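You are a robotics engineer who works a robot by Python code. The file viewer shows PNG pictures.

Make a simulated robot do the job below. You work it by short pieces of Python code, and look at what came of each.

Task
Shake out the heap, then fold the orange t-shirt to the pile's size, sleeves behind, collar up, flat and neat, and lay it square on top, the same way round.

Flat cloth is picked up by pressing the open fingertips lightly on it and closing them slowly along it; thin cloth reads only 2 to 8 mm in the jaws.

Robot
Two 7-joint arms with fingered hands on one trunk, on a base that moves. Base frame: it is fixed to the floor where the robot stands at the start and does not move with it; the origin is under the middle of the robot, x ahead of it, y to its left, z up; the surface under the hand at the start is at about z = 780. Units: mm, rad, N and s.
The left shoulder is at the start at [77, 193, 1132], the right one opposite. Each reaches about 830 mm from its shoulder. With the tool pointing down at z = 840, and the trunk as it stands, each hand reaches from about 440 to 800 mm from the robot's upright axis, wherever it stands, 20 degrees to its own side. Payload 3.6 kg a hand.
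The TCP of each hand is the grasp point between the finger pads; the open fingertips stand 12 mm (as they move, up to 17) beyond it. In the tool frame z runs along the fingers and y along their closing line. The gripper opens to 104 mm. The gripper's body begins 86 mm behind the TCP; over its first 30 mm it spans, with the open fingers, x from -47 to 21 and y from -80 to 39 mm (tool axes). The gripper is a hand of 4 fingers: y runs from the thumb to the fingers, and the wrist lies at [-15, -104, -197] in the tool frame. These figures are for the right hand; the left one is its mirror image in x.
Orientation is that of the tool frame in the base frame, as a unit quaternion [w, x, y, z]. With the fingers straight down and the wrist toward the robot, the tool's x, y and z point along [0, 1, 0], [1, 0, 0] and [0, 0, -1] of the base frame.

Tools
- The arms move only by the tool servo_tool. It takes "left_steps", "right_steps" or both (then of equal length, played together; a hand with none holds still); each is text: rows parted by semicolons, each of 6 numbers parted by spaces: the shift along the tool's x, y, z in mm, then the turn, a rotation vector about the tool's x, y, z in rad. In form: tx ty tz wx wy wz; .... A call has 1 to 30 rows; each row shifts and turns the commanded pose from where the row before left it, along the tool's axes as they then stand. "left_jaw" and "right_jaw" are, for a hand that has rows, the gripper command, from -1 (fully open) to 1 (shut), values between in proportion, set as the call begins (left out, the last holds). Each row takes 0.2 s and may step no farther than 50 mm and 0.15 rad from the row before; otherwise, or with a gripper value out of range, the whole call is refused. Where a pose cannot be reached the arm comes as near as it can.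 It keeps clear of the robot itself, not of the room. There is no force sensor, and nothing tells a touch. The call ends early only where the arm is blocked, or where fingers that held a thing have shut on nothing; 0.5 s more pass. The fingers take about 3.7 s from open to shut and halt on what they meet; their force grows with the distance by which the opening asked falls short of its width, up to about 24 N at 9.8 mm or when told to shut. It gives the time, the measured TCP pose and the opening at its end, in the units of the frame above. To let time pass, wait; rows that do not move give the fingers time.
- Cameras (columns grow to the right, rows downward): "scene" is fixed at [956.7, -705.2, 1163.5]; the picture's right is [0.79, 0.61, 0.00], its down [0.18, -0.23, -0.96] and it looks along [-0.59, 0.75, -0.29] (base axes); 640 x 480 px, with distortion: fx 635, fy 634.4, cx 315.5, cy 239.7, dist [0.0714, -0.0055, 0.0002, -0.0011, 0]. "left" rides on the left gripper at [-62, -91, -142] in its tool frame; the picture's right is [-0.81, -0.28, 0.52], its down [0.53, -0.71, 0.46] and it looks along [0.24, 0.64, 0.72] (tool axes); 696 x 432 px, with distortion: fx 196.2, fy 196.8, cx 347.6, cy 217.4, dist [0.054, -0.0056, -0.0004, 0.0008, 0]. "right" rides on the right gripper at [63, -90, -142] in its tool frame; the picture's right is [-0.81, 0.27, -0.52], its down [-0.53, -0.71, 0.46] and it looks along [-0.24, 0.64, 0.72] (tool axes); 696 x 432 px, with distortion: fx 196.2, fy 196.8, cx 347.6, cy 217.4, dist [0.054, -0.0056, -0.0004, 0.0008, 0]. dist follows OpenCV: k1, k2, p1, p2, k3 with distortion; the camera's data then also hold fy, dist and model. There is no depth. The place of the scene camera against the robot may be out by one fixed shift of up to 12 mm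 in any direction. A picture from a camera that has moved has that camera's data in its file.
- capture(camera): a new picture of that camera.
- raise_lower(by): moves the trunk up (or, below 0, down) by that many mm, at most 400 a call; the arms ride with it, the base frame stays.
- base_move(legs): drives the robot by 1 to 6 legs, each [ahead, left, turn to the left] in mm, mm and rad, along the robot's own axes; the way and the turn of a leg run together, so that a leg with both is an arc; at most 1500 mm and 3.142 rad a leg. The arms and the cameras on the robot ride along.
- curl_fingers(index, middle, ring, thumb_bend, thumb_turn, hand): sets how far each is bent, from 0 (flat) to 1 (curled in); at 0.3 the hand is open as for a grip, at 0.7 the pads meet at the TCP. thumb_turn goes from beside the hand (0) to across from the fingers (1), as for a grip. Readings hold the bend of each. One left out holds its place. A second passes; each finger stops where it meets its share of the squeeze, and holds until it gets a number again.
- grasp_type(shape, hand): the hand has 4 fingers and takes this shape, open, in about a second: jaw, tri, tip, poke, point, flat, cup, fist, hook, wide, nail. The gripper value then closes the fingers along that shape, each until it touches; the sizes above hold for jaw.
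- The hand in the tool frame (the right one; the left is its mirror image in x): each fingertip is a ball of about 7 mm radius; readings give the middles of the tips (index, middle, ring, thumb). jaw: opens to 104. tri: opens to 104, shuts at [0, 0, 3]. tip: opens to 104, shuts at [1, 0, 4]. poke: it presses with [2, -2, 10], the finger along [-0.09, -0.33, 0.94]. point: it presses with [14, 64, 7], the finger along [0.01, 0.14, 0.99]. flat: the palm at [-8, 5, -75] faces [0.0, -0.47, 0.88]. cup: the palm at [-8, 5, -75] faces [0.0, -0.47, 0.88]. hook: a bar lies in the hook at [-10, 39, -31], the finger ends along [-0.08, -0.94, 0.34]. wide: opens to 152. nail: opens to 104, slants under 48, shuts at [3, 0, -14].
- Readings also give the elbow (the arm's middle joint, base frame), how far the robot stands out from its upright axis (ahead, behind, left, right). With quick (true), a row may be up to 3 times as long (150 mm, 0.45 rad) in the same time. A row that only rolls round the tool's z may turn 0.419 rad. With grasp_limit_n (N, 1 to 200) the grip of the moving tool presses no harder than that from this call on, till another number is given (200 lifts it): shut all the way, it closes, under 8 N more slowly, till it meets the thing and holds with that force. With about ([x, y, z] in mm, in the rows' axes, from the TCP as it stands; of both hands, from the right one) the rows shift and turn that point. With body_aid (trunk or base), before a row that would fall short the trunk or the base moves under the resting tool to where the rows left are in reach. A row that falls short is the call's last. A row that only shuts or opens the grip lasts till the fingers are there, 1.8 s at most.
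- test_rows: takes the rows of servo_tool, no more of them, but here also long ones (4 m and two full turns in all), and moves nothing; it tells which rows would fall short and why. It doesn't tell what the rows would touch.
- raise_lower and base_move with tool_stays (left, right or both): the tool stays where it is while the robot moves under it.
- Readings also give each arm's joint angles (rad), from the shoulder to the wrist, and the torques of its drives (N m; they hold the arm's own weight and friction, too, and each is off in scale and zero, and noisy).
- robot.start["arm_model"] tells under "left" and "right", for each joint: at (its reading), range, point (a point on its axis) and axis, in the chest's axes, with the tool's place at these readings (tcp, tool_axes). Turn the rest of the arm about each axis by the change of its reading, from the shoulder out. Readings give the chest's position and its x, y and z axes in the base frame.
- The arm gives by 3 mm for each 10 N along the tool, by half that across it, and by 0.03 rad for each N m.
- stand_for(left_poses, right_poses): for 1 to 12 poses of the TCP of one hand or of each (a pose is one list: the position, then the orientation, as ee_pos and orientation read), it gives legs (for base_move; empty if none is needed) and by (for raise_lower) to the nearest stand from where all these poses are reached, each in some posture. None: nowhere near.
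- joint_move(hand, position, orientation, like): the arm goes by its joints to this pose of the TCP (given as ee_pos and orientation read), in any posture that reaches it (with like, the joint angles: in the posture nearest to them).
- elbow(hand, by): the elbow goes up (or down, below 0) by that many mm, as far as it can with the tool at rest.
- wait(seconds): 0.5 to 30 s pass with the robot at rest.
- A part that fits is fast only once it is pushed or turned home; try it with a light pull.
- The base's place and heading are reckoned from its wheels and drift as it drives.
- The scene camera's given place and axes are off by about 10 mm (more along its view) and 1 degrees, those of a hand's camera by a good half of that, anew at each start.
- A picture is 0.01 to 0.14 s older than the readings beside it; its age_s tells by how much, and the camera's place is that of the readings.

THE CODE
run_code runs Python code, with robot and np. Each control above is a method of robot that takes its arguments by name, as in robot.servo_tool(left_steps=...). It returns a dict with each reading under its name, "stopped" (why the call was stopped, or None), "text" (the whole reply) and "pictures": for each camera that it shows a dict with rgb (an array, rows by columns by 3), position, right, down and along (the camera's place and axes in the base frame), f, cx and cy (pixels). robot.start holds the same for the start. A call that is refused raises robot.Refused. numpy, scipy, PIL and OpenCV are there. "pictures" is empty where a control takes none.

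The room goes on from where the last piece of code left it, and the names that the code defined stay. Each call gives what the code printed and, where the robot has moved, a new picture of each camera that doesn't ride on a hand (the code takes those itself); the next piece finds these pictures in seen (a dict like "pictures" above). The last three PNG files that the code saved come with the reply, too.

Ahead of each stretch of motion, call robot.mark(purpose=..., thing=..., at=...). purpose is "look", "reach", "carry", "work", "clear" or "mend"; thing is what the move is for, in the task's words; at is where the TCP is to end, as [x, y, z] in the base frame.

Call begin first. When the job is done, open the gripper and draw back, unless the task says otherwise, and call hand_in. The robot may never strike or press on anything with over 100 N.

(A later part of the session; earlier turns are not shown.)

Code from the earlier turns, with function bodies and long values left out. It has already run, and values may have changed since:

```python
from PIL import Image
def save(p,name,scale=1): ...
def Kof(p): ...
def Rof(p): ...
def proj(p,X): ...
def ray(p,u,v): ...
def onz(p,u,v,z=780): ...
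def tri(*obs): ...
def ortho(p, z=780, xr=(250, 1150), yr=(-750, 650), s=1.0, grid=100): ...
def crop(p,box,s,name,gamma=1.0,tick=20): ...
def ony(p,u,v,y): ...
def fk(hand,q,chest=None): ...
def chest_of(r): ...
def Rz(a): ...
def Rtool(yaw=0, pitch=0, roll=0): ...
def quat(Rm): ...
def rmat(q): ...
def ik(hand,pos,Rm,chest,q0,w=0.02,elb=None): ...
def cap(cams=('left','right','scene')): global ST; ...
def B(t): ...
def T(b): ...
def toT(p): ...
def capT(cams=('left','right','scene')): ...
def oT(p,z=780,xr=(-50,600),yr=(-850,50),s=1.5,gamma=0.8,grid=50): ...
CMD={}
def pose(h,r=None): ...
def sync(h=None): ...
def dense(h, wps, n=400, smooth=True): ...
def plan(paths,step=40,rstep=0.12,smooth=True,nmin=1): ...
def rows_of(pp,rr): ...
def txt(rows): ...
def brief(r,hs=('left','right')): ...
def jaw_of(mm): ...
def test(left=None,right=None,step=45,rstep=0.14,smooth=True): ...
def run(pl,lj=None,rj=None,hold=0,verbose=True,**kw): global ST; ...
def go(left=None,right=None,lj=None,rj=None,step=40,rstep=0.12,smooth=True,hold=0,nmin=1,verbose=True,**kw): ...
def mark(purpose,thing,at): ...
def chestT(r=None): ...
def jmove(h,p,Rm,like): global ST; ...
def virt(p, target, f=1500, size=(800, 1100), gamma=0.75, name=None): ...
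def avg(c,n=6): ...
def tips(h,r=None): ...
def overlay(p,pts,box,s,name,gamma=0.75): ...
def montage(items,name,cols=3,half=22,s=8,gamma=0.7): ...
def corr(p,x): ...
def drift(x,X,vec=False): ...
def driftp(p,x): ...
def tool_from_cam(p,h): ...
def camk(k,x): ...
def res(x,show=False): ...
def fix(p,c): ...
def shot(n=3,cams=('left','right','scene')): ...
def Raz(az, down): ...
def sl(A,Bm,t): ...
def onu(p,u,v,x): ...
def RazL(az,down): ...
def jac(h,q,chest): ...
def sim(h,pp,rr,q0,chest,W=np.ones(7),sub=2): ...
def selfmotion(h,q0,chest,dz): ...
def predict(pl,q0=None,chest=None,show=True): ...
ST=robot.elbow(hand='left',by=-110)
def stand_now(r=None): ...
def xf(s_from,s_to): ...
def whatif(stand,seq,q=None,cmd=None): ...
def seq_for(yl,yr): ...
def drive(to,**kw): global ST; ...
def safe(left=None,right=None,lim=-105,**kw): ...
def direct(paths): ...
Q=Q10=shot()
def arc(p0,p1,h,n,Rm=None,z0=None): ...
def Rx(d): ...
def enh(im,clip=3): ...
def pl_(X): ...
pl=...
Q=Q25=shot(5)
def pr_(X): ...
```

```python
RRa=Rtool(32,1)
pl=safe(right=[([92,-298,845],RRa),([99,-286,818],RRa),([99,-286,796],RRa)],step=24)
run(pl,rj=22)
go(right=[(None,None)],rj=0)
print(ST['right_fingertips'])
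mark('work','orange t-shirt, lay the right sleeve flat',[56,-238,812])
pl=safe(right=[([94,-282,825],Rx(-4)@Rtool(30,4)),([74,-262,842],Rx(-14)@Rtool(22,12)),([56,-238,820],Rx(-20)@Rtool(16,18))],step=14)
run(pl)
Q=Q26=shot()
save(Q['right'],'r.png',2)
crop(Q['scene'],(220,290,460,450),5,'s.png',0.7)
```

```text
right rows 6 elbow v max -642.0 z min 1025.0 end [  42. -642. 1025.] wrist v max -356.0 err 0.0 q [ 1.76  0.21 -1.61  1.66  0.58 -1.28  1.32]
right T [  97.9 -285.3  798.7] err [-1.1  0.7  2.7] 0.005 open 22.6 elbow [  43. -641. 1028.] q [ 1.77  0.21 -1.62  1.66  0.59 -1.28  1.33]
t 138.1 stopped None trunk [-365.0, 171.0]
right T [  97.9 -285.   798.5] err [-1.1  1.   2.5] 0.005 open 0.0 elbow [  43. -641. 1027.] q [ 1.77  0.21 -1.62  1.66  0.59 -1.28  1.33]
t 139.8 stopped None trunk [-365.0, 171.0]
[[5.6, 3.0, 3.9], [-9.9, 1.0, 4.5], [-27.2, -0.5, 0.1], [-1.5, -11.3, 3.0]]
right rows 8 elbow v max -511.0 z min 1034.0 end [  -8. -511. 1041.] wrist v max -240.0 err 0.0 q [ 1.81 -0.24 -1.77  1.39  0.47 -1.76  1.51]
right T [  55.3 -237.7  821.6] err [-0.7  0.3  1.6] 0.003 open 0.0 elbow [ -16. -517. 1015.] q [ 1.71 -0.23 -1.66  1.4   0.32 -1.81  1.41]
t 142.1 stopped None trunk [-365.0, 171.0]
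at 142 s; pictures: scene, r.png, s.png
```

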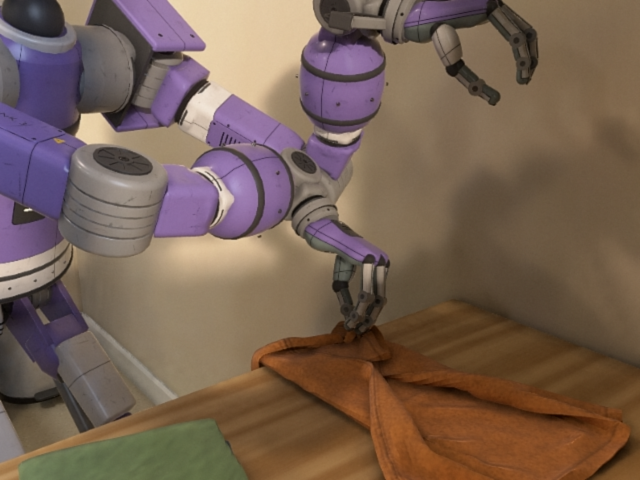

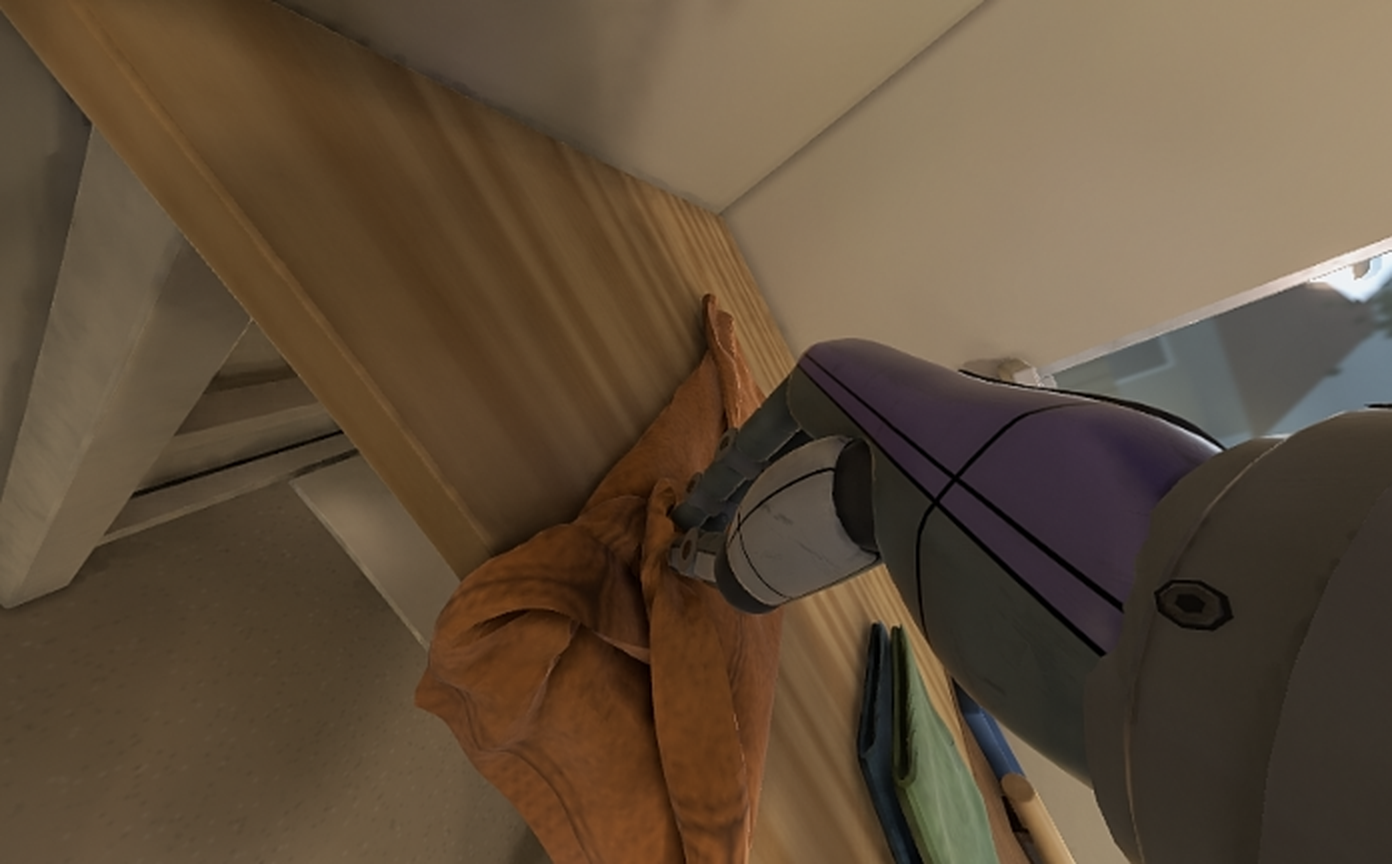

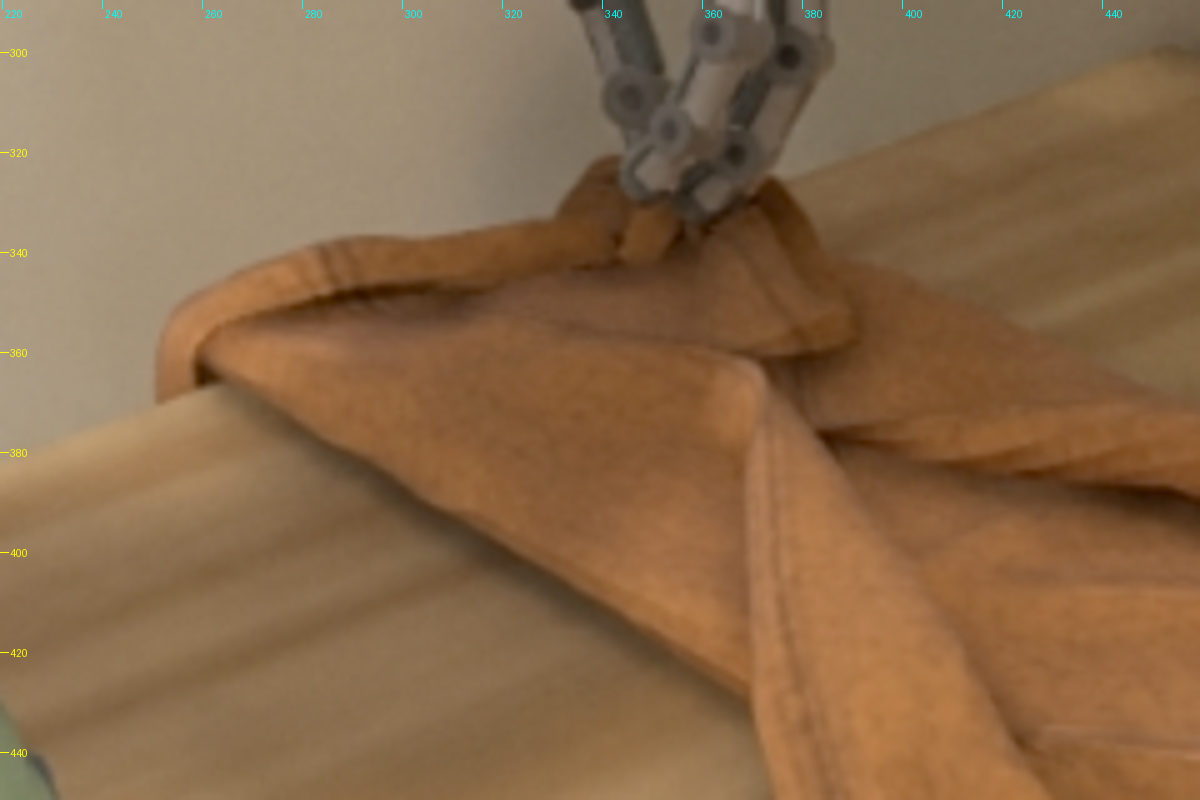

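```python
for uv in [(258,366),(300,389),(330,405),(368,428)]: print(uv,onz(Q['scene'],*uv,784).round())
for uv in [(352,180),(325,215),(288,258),(232,290)]: print(uv,onz(Q['right'],*uv,786).round())
enh(oT(Q['scene'],790,(-90,420),(-480,-50),2.2,grid=50,gamma=0.6),1.5).save('c.png')
v=virt(Q['right'],[20,-290,795],700,(1100,700),gamma=0.55); enh(Image.fromarray(v['rgb']),1.5).save('a.png')
```

```text
(258, 366) [   8. -362.  784.]
(300, 389) [  85. -355.  784.]
(330, 405) [ 133. -349.  784.]
(368, 428) [ 191. -346.  784.]
(352, 180) [ 252. -181.  786.]
(325, 215) [ 118. -199.  786.]
(288, 258) [  36. -207.  786.]
(232, 290) [ -12. -198.  786.]
at 142 s; pictures: c.png, a.png
```

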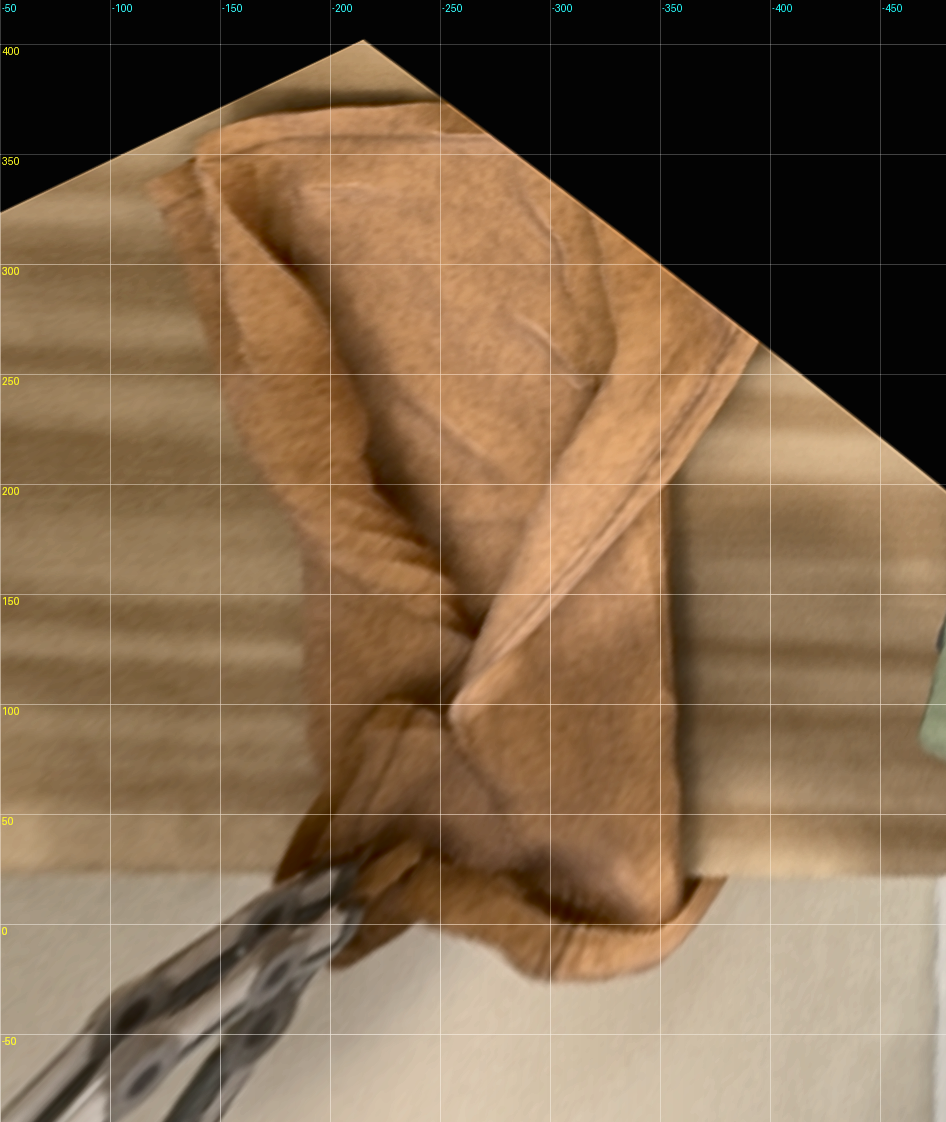

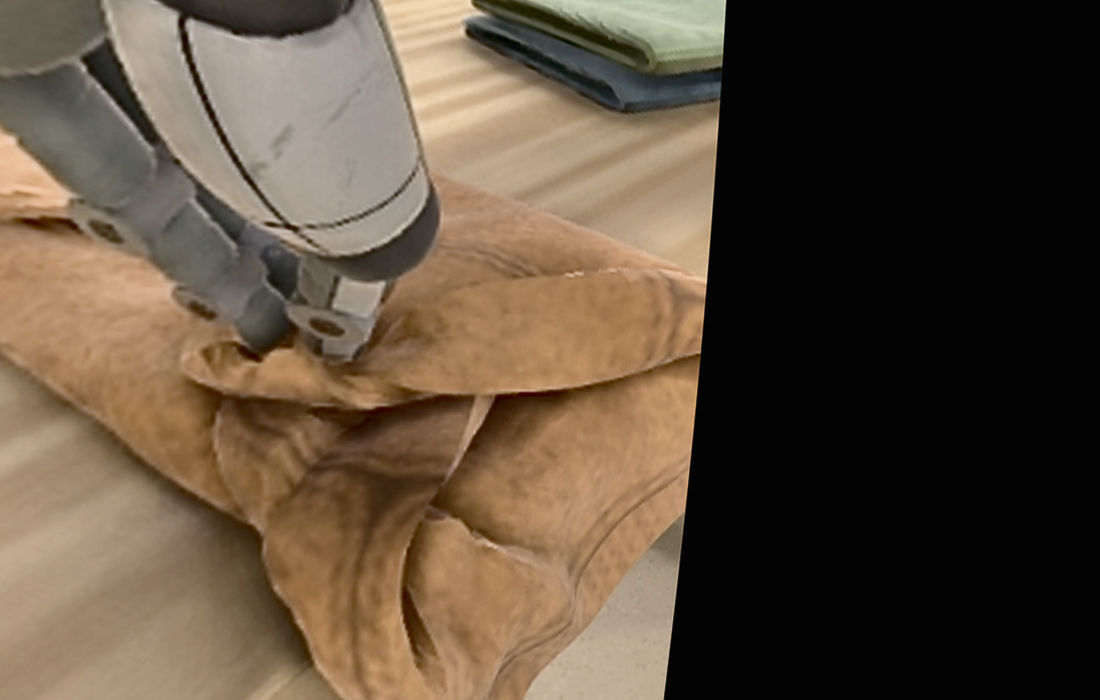

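```python
mark('mend','orange t-shirt, set the right fold wider',[62,-284,815])
wr=[([58,-282,860],Rx(-16)@Rtool(10,16)),([62,-340,882],Rx(-12)@Rtool(2,14)),([63,-372,880],Rx(-12)@Rtool(-4,14)),([63,-322,860],Rx(-20)@Rtool(-4,18)),([62,-283,818],Rx(-24)@Rtool(-2,20))]
pl=safe(right=wr,step=18)
run(pl)
Q=Q27=shot()
for uv in [(258,366),(300,389),(330,405),(368,428)]: print(uv,onz(Q['scene'],*uv,784).round())
enh(oT(Q['scene'],790,(-90,420),(-480,-50),2.2,grid=50,gamma=0.6),1.5).save('c.png')
save(Q['right'],'r.png',2)
crop(Q['scene'],(220,290,460,450),5,'s.png',0.7)
```

```text
right rows 15 elbow v max -477.0 z min 1017.0 end [ -23. -477. 1086.] wrist v max -230.0 err 0.0 q [ 1.99 -0.38 -2.06  1.31  0.82 -1.88  1.87]
right T [  60.6 -282.8  818.2] err [-1.4  0.2  0.2] 0.005 open 0.0 elbow [ -20. -492. 1048.] q [ 1.84 -0.32 -1.9   1.31  0.58 -1.98  1.74]
t 145.6 stopped None trunk [-365.0, 171.0]
(258, 366) [   8. -362.  784.]
(300, 389) [  85. -355.  784.]
(330, 405) [ 133. -349.  784.]
(368, 428) [ 191. -346.  784.]
at 146 s; pictures: scene, c.png, r.png, s.png
```

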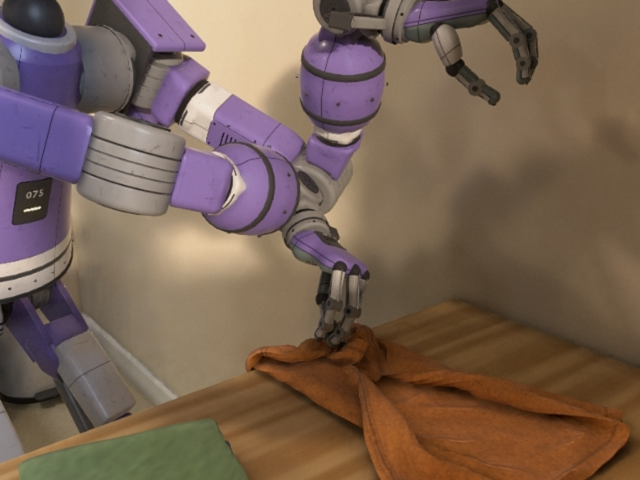

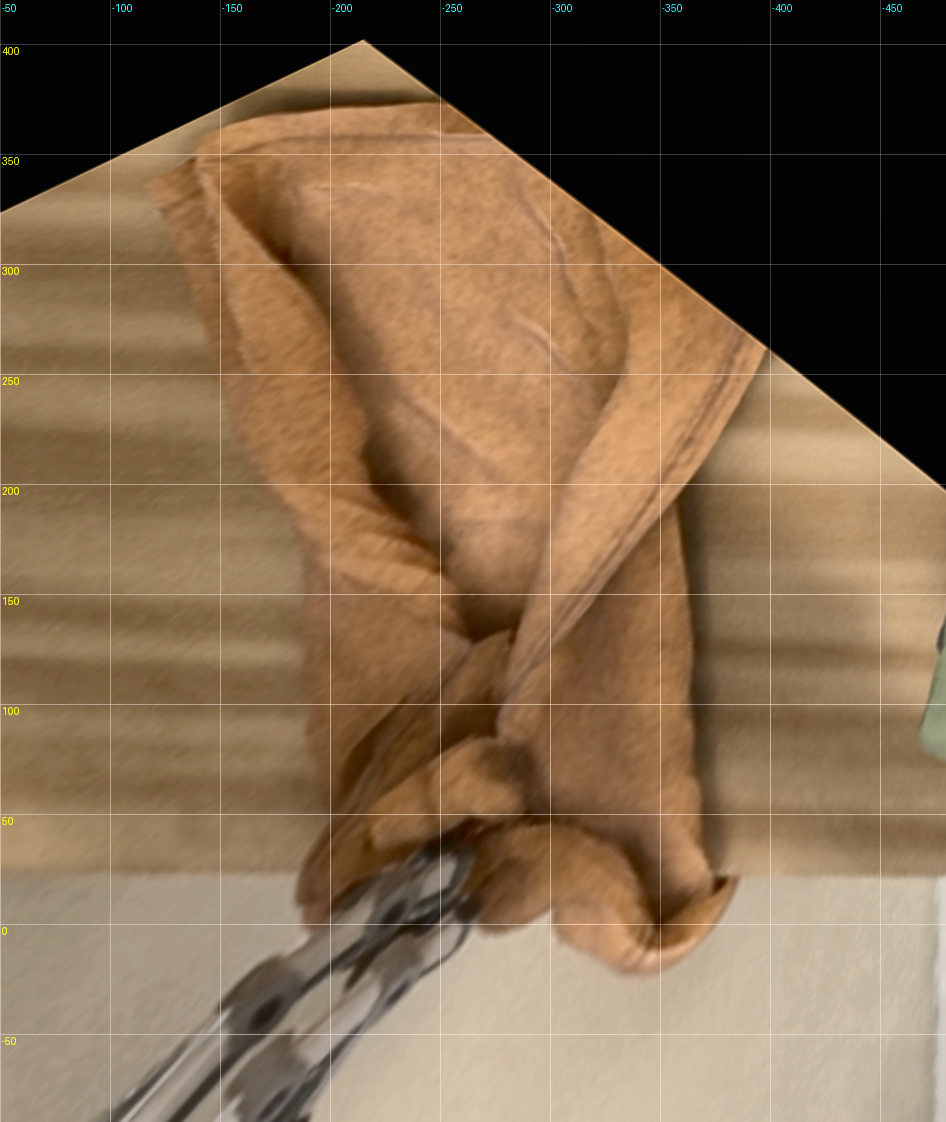

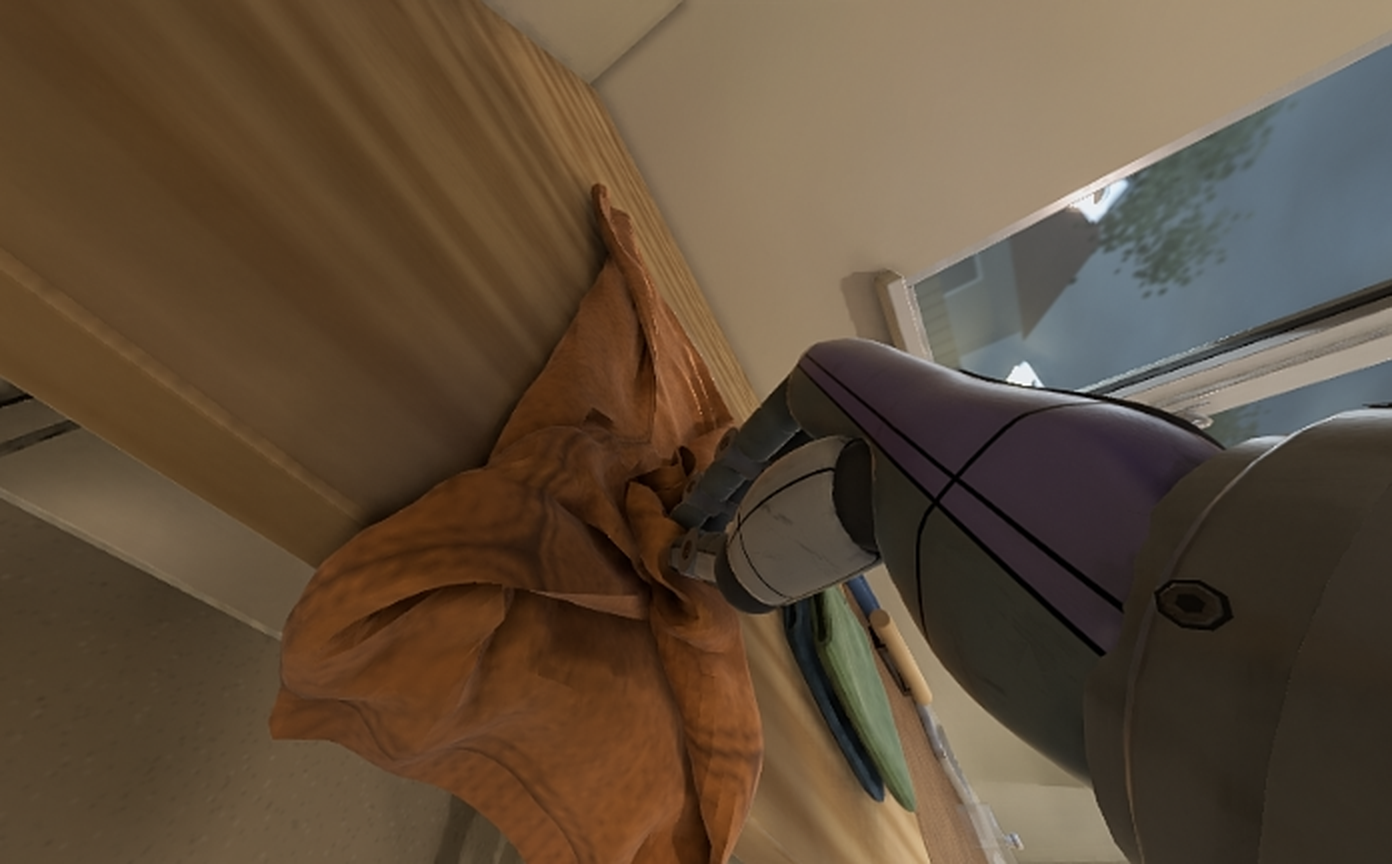

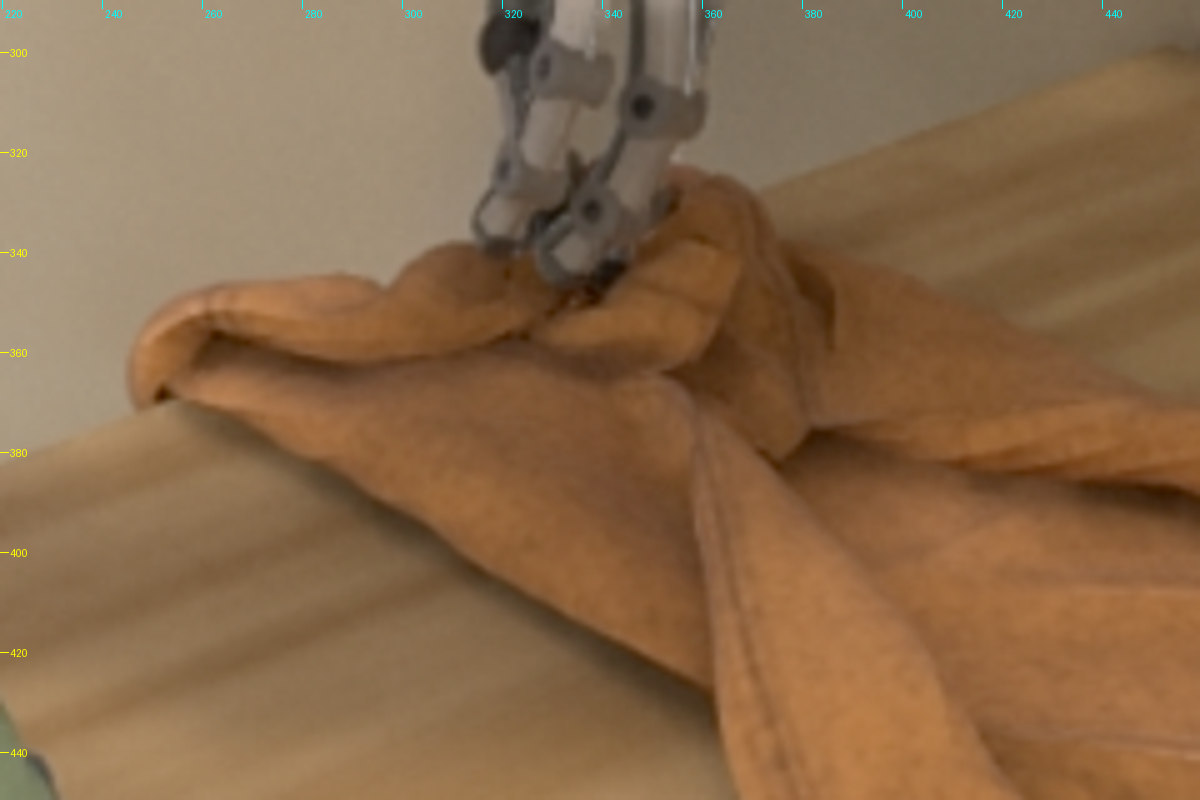

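```python
go(right=[([64,-270,820],None)],nmin=2,verbose=False)
go(right=[(None,None)],rj=24,verbose=False)
pl=safe(right=[([60,-268,848],Rx(-20)@Rtool(2,16)),([62,-315,880],Rx(-8)@Rtool(10,6)),([65,-365,880],Rtool(18,1))],step=30)
run(pl)
Q=Q28=shot(5)
enh(oT(Q['right'],795,(-70,200),(-440,-150),4,grid=20,gamma=0.6),1.5).save('b.png')
crop(Q['scene'],(220,290,460,450),5,'s.png',0.7)
```

```text
right rows 6 elbow v max -501.0 z min 1054.0 end [  55. -688. 1057.] wrist v max -230.0 err 0.0 q [ 1.85  0.37 -1.51  2.08  0.68 -1.7   1.59]
right T [  64.1 -364.4  880.5] err [-0.9  0.6  0.5] 0.002 open 22.8 elbow [  55. -686. 1055.] q [ 1.84  0.36 -1.5   2.08  0.67 -1.71  1.59]
t 149.5 stopped None trunk [-365.0, 171.0]
at 150 s; pictures: scene, b.png, s.png
```

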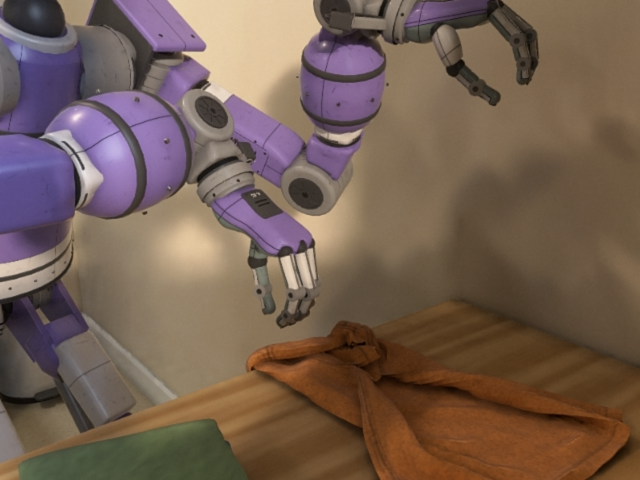

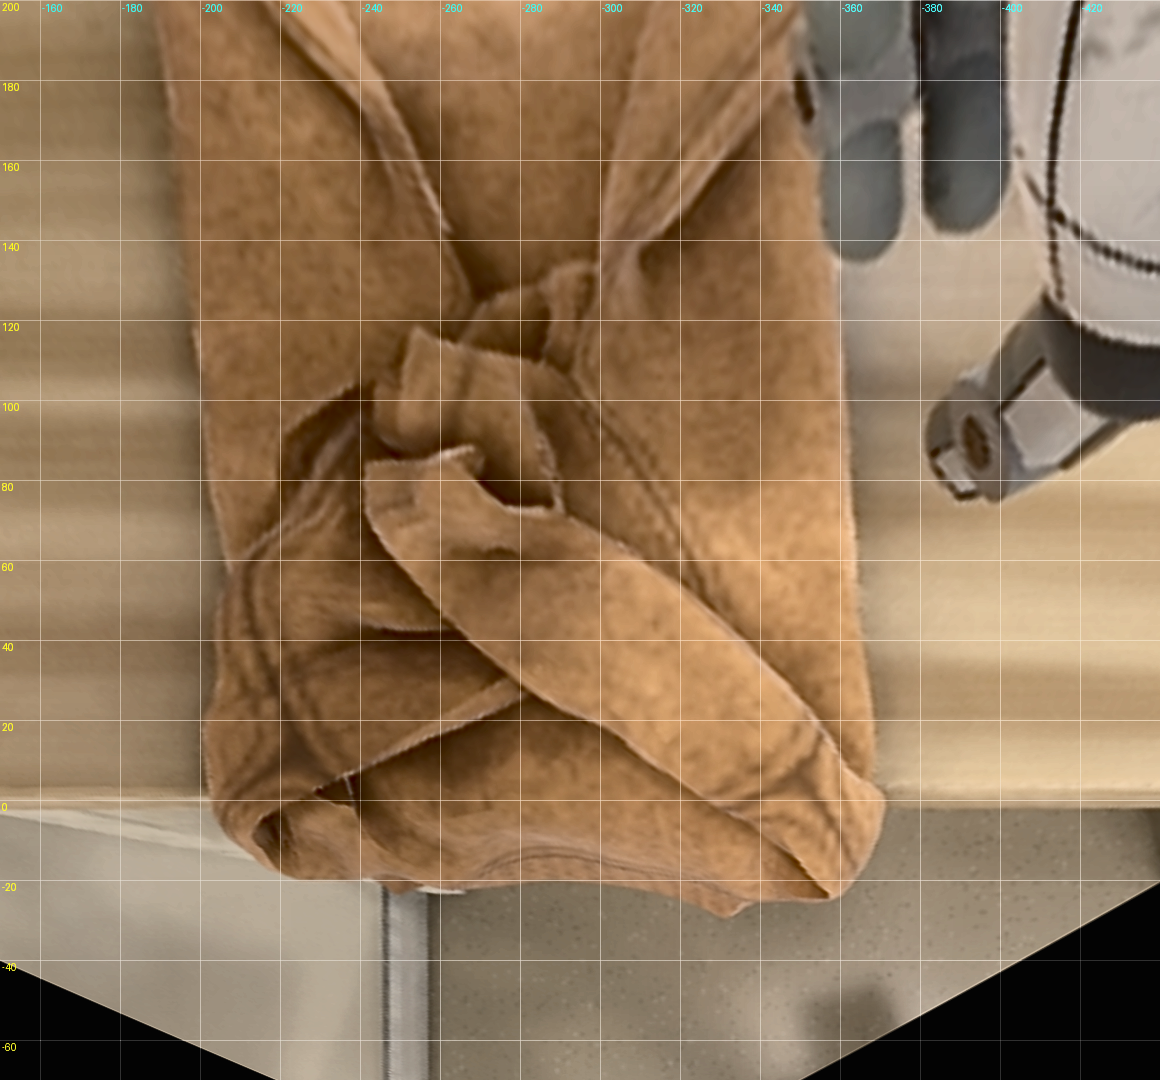

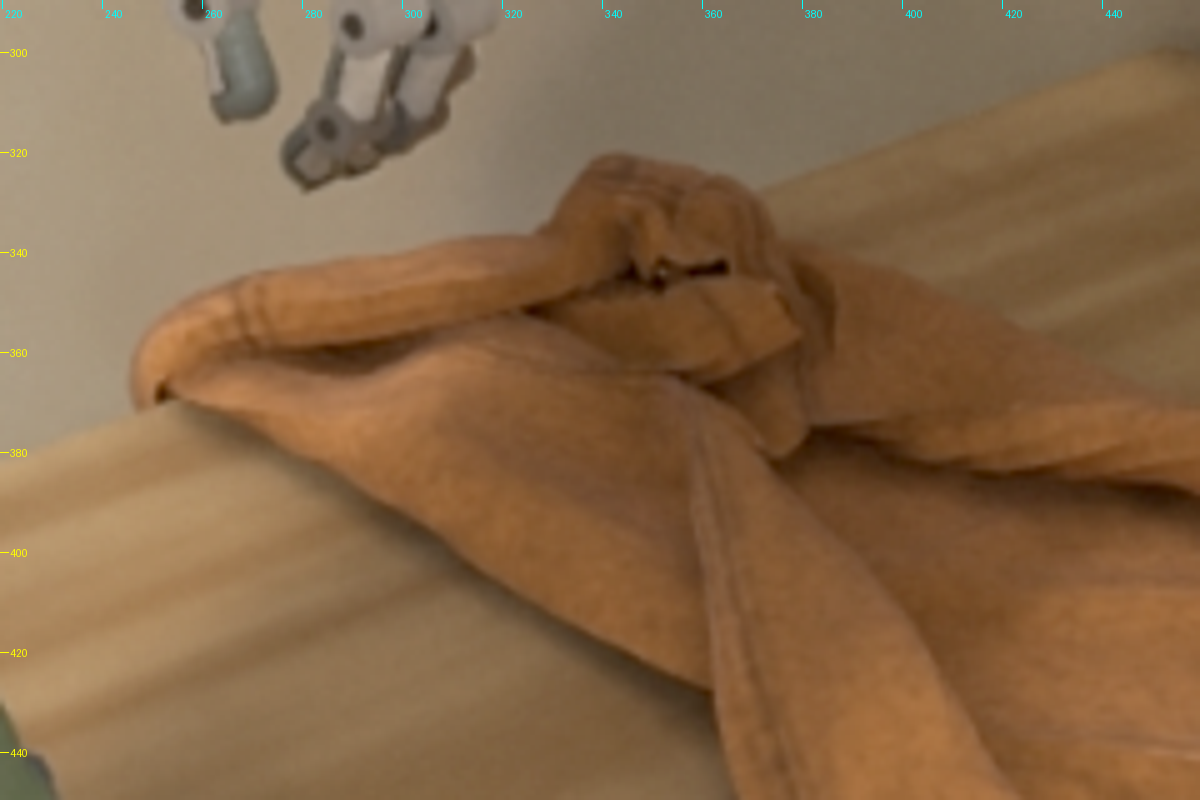

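```python
print('shelf',tri((Q10['right'],196,248),(Q26['right'],145,241)))
print('junction',tri((Q['right'],*pr_([12,-352,795])),(Q['scene'],268,350)))
gr=np.array([21,-335,796.]); RRa=Rtool(122,1)
wr=[([30,-345,850],Rtool(100,1)),(gr+[0,0,25],RRa),(gr,RRa)]
pl=safe(right=wr,step=30)
r=predict(pl); 
seq=[('grip',{'right':wr}),('lift',{'right':[([50,-350,900],Rtool(95,8)),([170,-380,1100],Rtool(40,35)),([310,-410,1320],Rtool(-5,60))]})]
whatif(stand_now(),seq)
```

```text
shelf (array([217.1, -44.1, 170.7]), [0.6, 0.6])
junction (array([  11. , -350.1,  803.1]), [1.4, 1.4])
right rows 16 elbow v max -699.0 z min 1040.0 end [  51. -701. 1040.] wrist v max -419.0 err 0.0 q [ 1.8   0.41 -1.61  1.62  1.73 -0.91 -0.79]
right rows 16 elbow v max -699.0 z min 1040.0 end [  51. -701. 1040.] wrist v max -419.0 err 0.0 q [ 1.8   0.41 -1.61  1.62  1.73 -0.91 -0.79]
start {'left': array([ 160., -114., 1120.]), 'right': array([  64., -364.,  880.])}
-- grip
right rows 16 elbow v max -698.0 z min 1040.0 end [  50. -701. 1040.] wrist v max -419.0 err 0.0 q [ 1.79  0.41 -1.6   1.62  1.73 -0.91 -0.79]
    robot-frame elbow [ 356. -290. 1040.] wrist [476. -31. 991.]
-- lift
right rows 21 elbow v max -673.0 z min 1053.0 end [  51. -673. 1223.] wrist v max -405.0 err 0.0 q [ 2.38  0.31 -1.32  1.49  0.12 -1.58  1.22]
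    robot-frame elbow [ 364. -263. 1223.] wrist [ 475.  -18. 1328.]
at 150 s; pictures: scene
```

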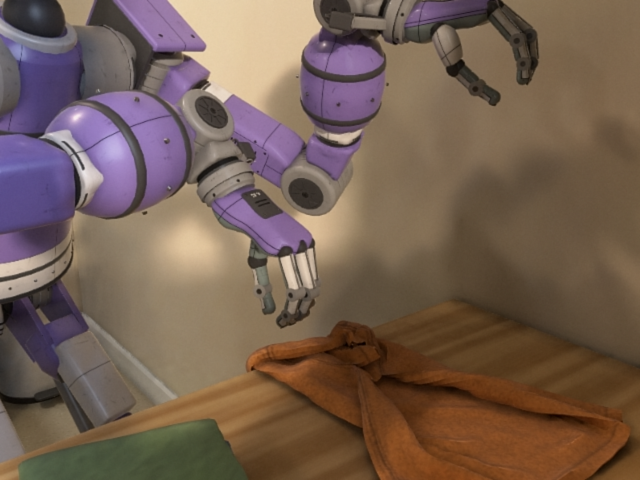

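```python
mark('mend','orange t-shirt, right shoulder, to shake it out again',gr)
gr=np.array([22,-337,794.5])
pl=safe(right=[([30,-345,850],Rtool(100,1)),(gr+[0,0,25],RRa),(gr,RRa)],step=30,rstep=0.14)
run(pl,rj=16)
go(right=[(None,None)],rj=0)
print(ST['right_fingertips'])
pl=safe(right=[([30,-340,835],Rtool(115,2)),([55,-352,900],Rtool(92,8))],step=25)
run(pl)
Q=shot()
save(Q['right'],'r.png',2)
crop(Q['scene'],(200,230,480,450),4,'s.png',0.7)
```

```text
right rows 14 elbow v max -701.0 z min 1040.0 end [  50. -703. 1040.] wrist v max -421.0 err 0.0 q [ 1.8   0.41 -1.61  1.62  1.74 -0.91 -0.8 ]
right T [  21.1 -337.   796.4] err [-0.9 -0.   1.9] 0.006 open 15.4 elbow [  49. -702. 1037.] q [ 1.78  0.41 -1.58  1.61  1.73 -0.93 -0.8 ]
t 152.8 stopped None trunk [-365.0, 171.0]
right T [  21.2 -336.4  796.6] err [-0.8  0.6  2.1] 0.008 open 0.0 elbow [  49. -702. 1037.] q [ 1.78  0.41 -1.58  1.61  1.73 -0.93 -0.8 ]
t 154.5 stopped None trunk [-365.0, 171.0]
[[7.5, 4.9, 5.2], [-11.0, 4.1, 4.2], [-26.7, 0.1, 0.0], [-0.3, -5.4, 4.3]]
right rows 6 elbow v max -712.0 z min 1048.0 end [  50. -771. 1089.] wrist v max -428.0 err 0.0 q [ 1.94  0.64 -1.54  1.94  1.44 -0.77 -0.03]
right T [  54.7 -351.5  900.7] err [-0.3  0.5  0.7] 0.006 open 0.0 elbow [  51. -770. 1093.] q [ 1.96  0.64 -1.56  1.94  1.46 -0.76 -0.03]
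t 156.3 stopped None trunk [-365.0, 171.0]
at 157 s; pictures: scene, r.png, s.png
```

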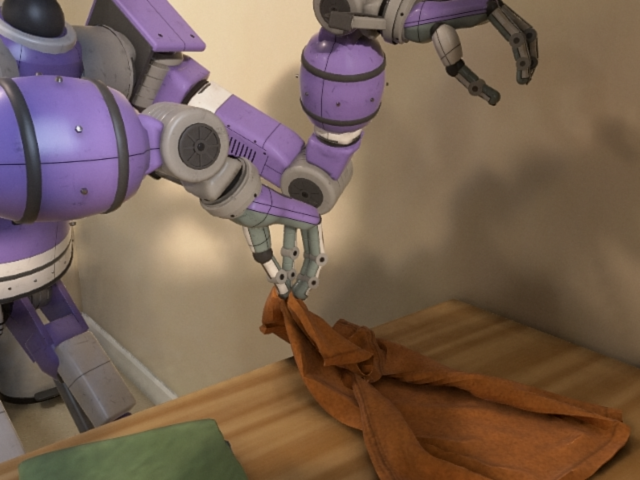

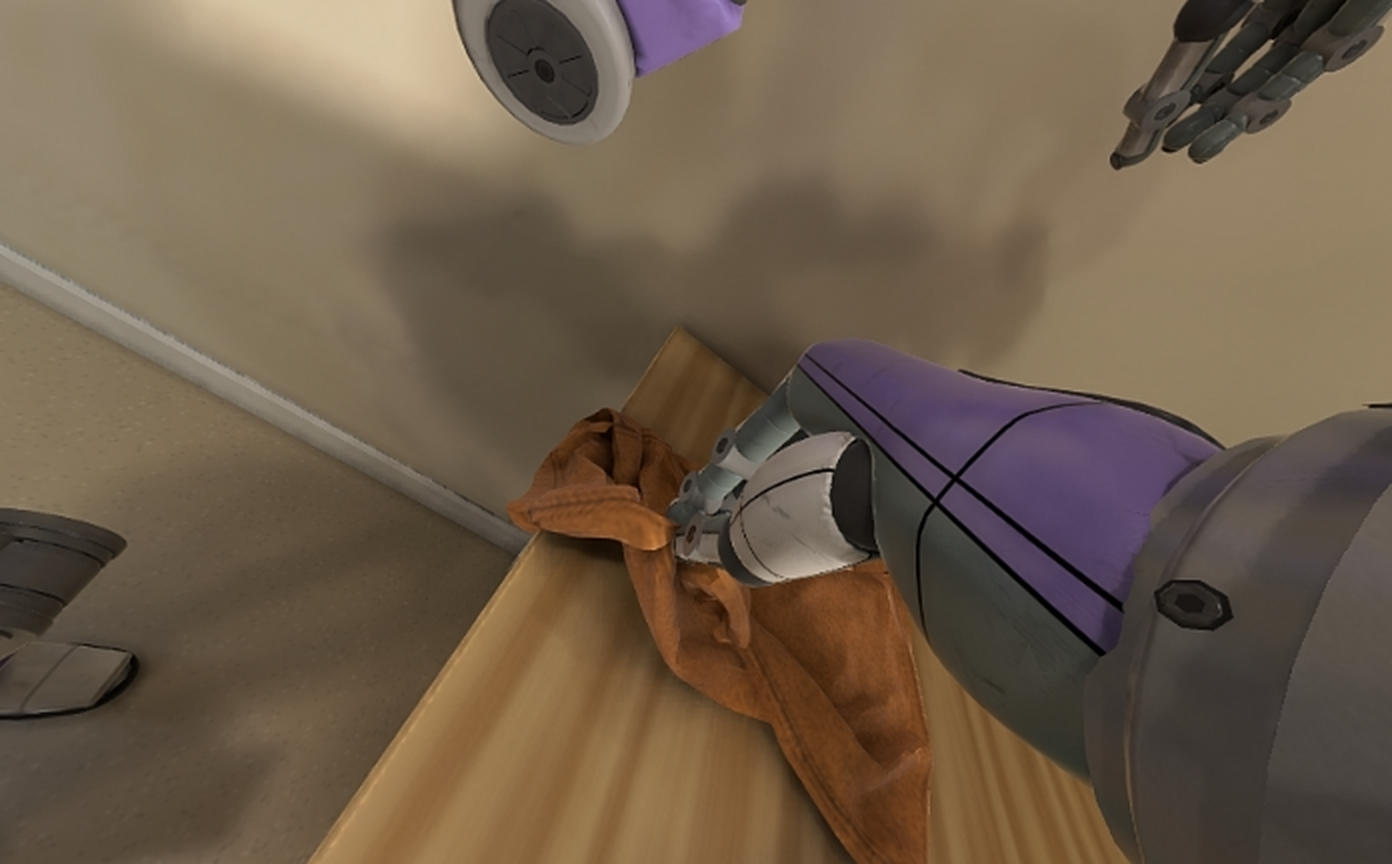

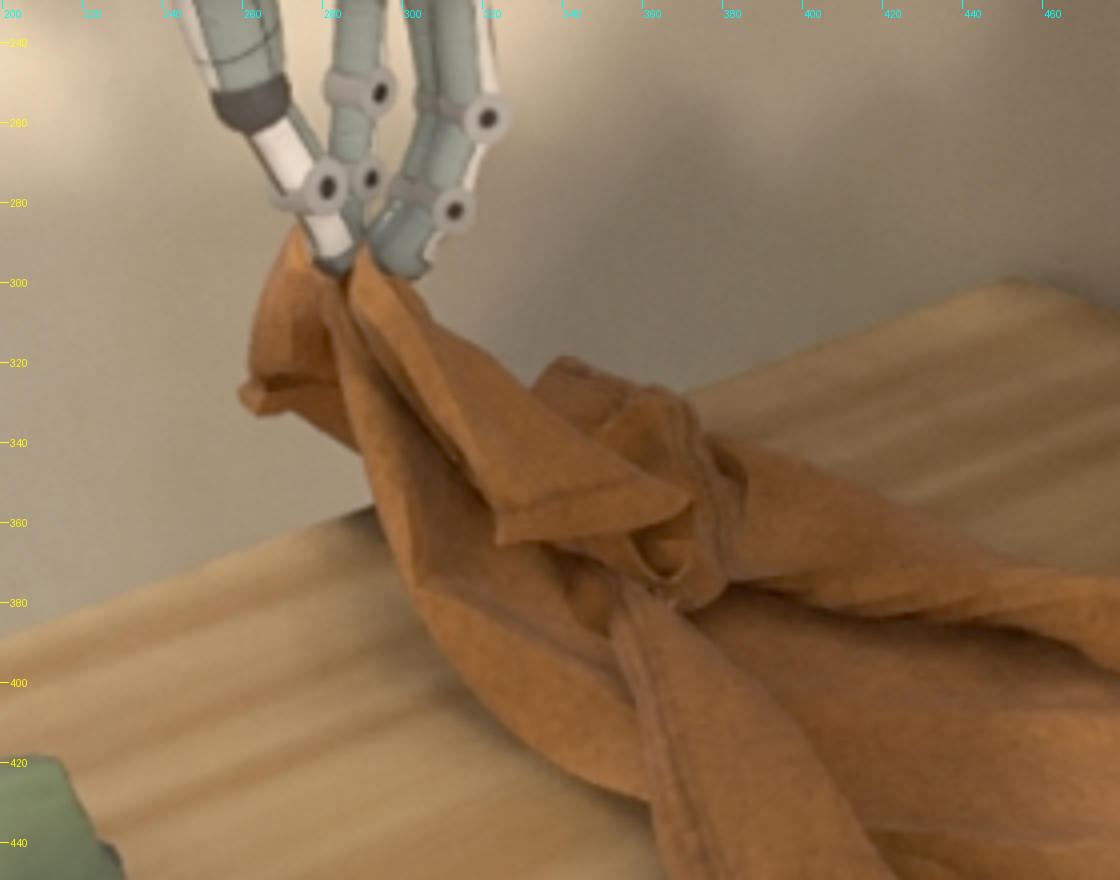

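```python
RhL=RazL(-35,15)
wr=[([170,-378,1090],Rtool(45,33)),([320,-400,1320],Rtool(-5,60))]
wl=[([160,-150,1100],sl(CMD['left'][1],RhL,0.45)),([195,-270,1075],RhL)]
pl=safe(left=wl,right=wr,step=35,rstep=0.13,lim=-100)
run(pl,lj=60,hold=5)
Q=Q30=shot(3)
virt(Q['left'],[320,-390,1080],600,(800,1100),name='a.png',gamma=0.6)
```

```text
left rows 15 elbow v max -145.0 z min 881.0 end [-171. -339.  881.] wrist v max -173.0 err 0.0 q [ 1.04 -0.24  0.08  2.13  0.13 -1.31  1.1 ]
right rows 15 elbow v max -662.0 z min 1101.0 end [  50. -662. 1224.] wrist v max -395.0 err 0.0 q [ 2.39  0.28 -1.33  1.42  0.11 -1.55  1.23]
left T [ 195.2 -269.9 1075.4] err [0.2 0.1 0.4] 0.005 open 57.4 elbow [-198. -215.  884.] q [ 1.08  0.2  -0.21  2.13  0.21 -1.24  1.58]
right T [ 320.2 -399.8 1320.2] err [0.2 0.2 0.2] 0.004 open 0.0 elbow [  49. -662. 1225.] q [ 2.39  0.28 -1.34  1.42  0.12 -1.54  1.23]
t 162.2 stopped None trunk [-365.0, 171.0]
at 163 s; pictures: scene, a.png
```

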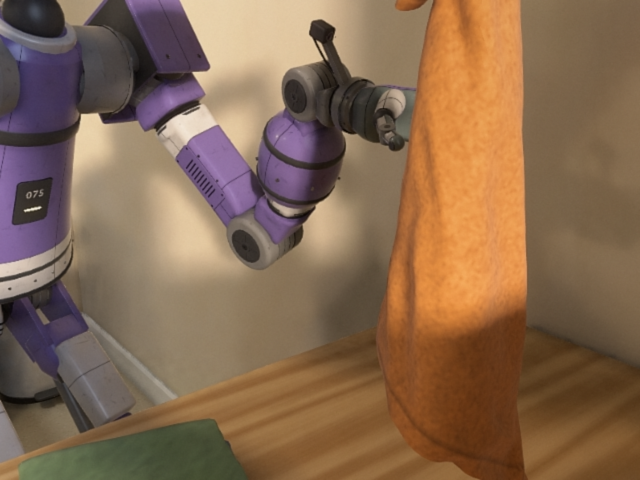

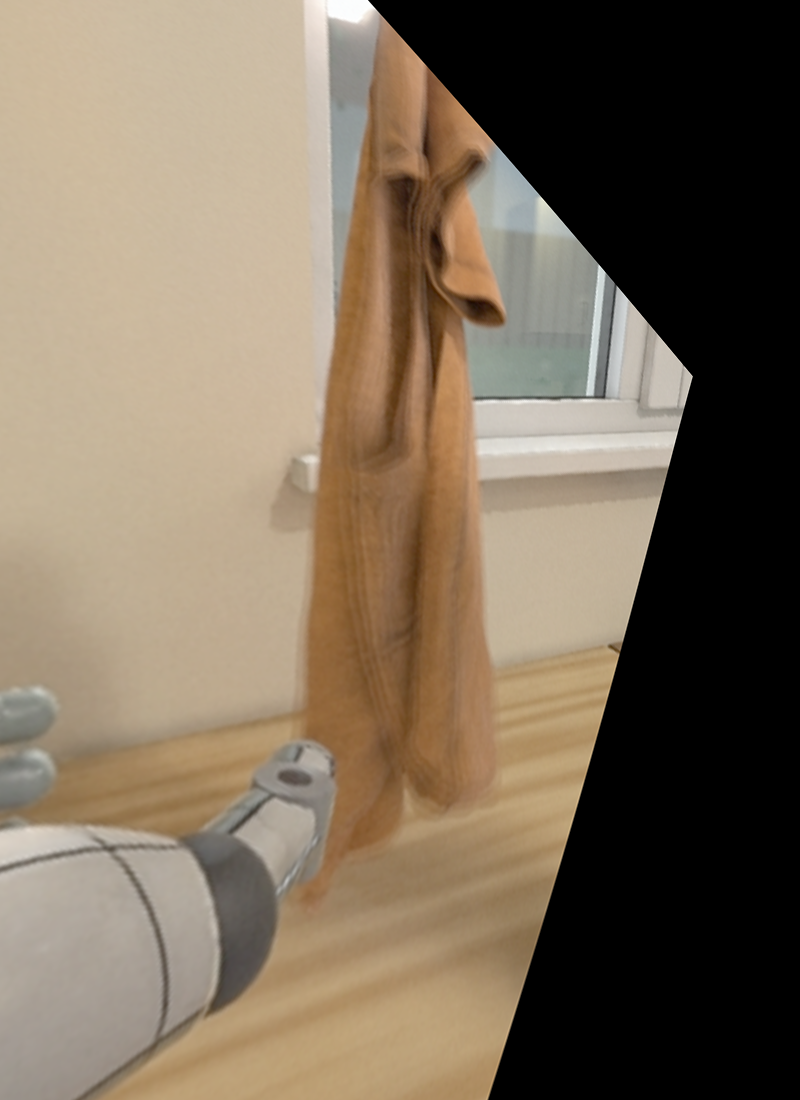

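```python
Q=shot(31)
print(Q.keys())
save(Q['scene'],'s.png',2); save(Q['left'],'l.png',2); save(Q['right'],'r.png',2)
print(pose('left'),pose('right'))
import inspect
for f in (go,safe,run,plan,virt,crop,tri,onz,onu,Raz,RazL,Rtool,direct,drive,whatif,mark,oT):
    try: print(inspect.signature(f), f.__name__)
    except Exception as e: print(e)
```

```text
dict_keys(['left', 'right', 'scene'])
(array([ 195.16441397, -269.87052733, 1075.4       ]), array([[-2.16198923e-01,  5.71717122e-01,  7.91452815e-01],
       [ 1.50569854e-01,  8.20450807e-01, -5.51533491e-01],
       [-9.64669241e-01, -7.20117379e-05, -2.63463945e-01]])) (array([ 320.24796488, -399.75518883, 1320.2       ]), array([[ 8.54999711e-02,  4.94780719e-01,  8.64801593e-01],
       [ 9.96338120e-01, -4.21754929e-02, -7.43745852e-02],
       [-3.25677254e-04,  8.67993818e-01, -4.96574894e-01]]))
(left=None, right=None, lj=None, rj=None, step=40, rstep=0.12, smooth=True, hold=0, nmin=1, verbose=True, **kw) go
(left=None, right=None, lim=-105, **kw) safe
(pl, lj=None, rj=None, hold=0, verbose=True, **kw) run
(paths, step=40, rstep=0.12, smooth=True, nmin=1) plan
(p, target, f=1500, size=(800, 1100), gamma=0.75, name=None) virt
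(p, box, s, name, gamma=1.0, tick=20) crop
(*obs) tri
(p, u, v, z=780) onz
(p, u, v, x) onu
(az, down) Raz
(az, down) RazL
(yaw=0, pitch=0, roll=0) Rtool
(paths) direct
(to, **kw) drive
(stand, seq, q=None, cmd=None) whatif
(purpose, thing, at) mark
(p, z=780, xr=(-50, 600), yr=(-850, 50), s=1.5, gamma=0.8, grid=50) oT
at 166 s; pictures: s.png, l.png, r.png
```

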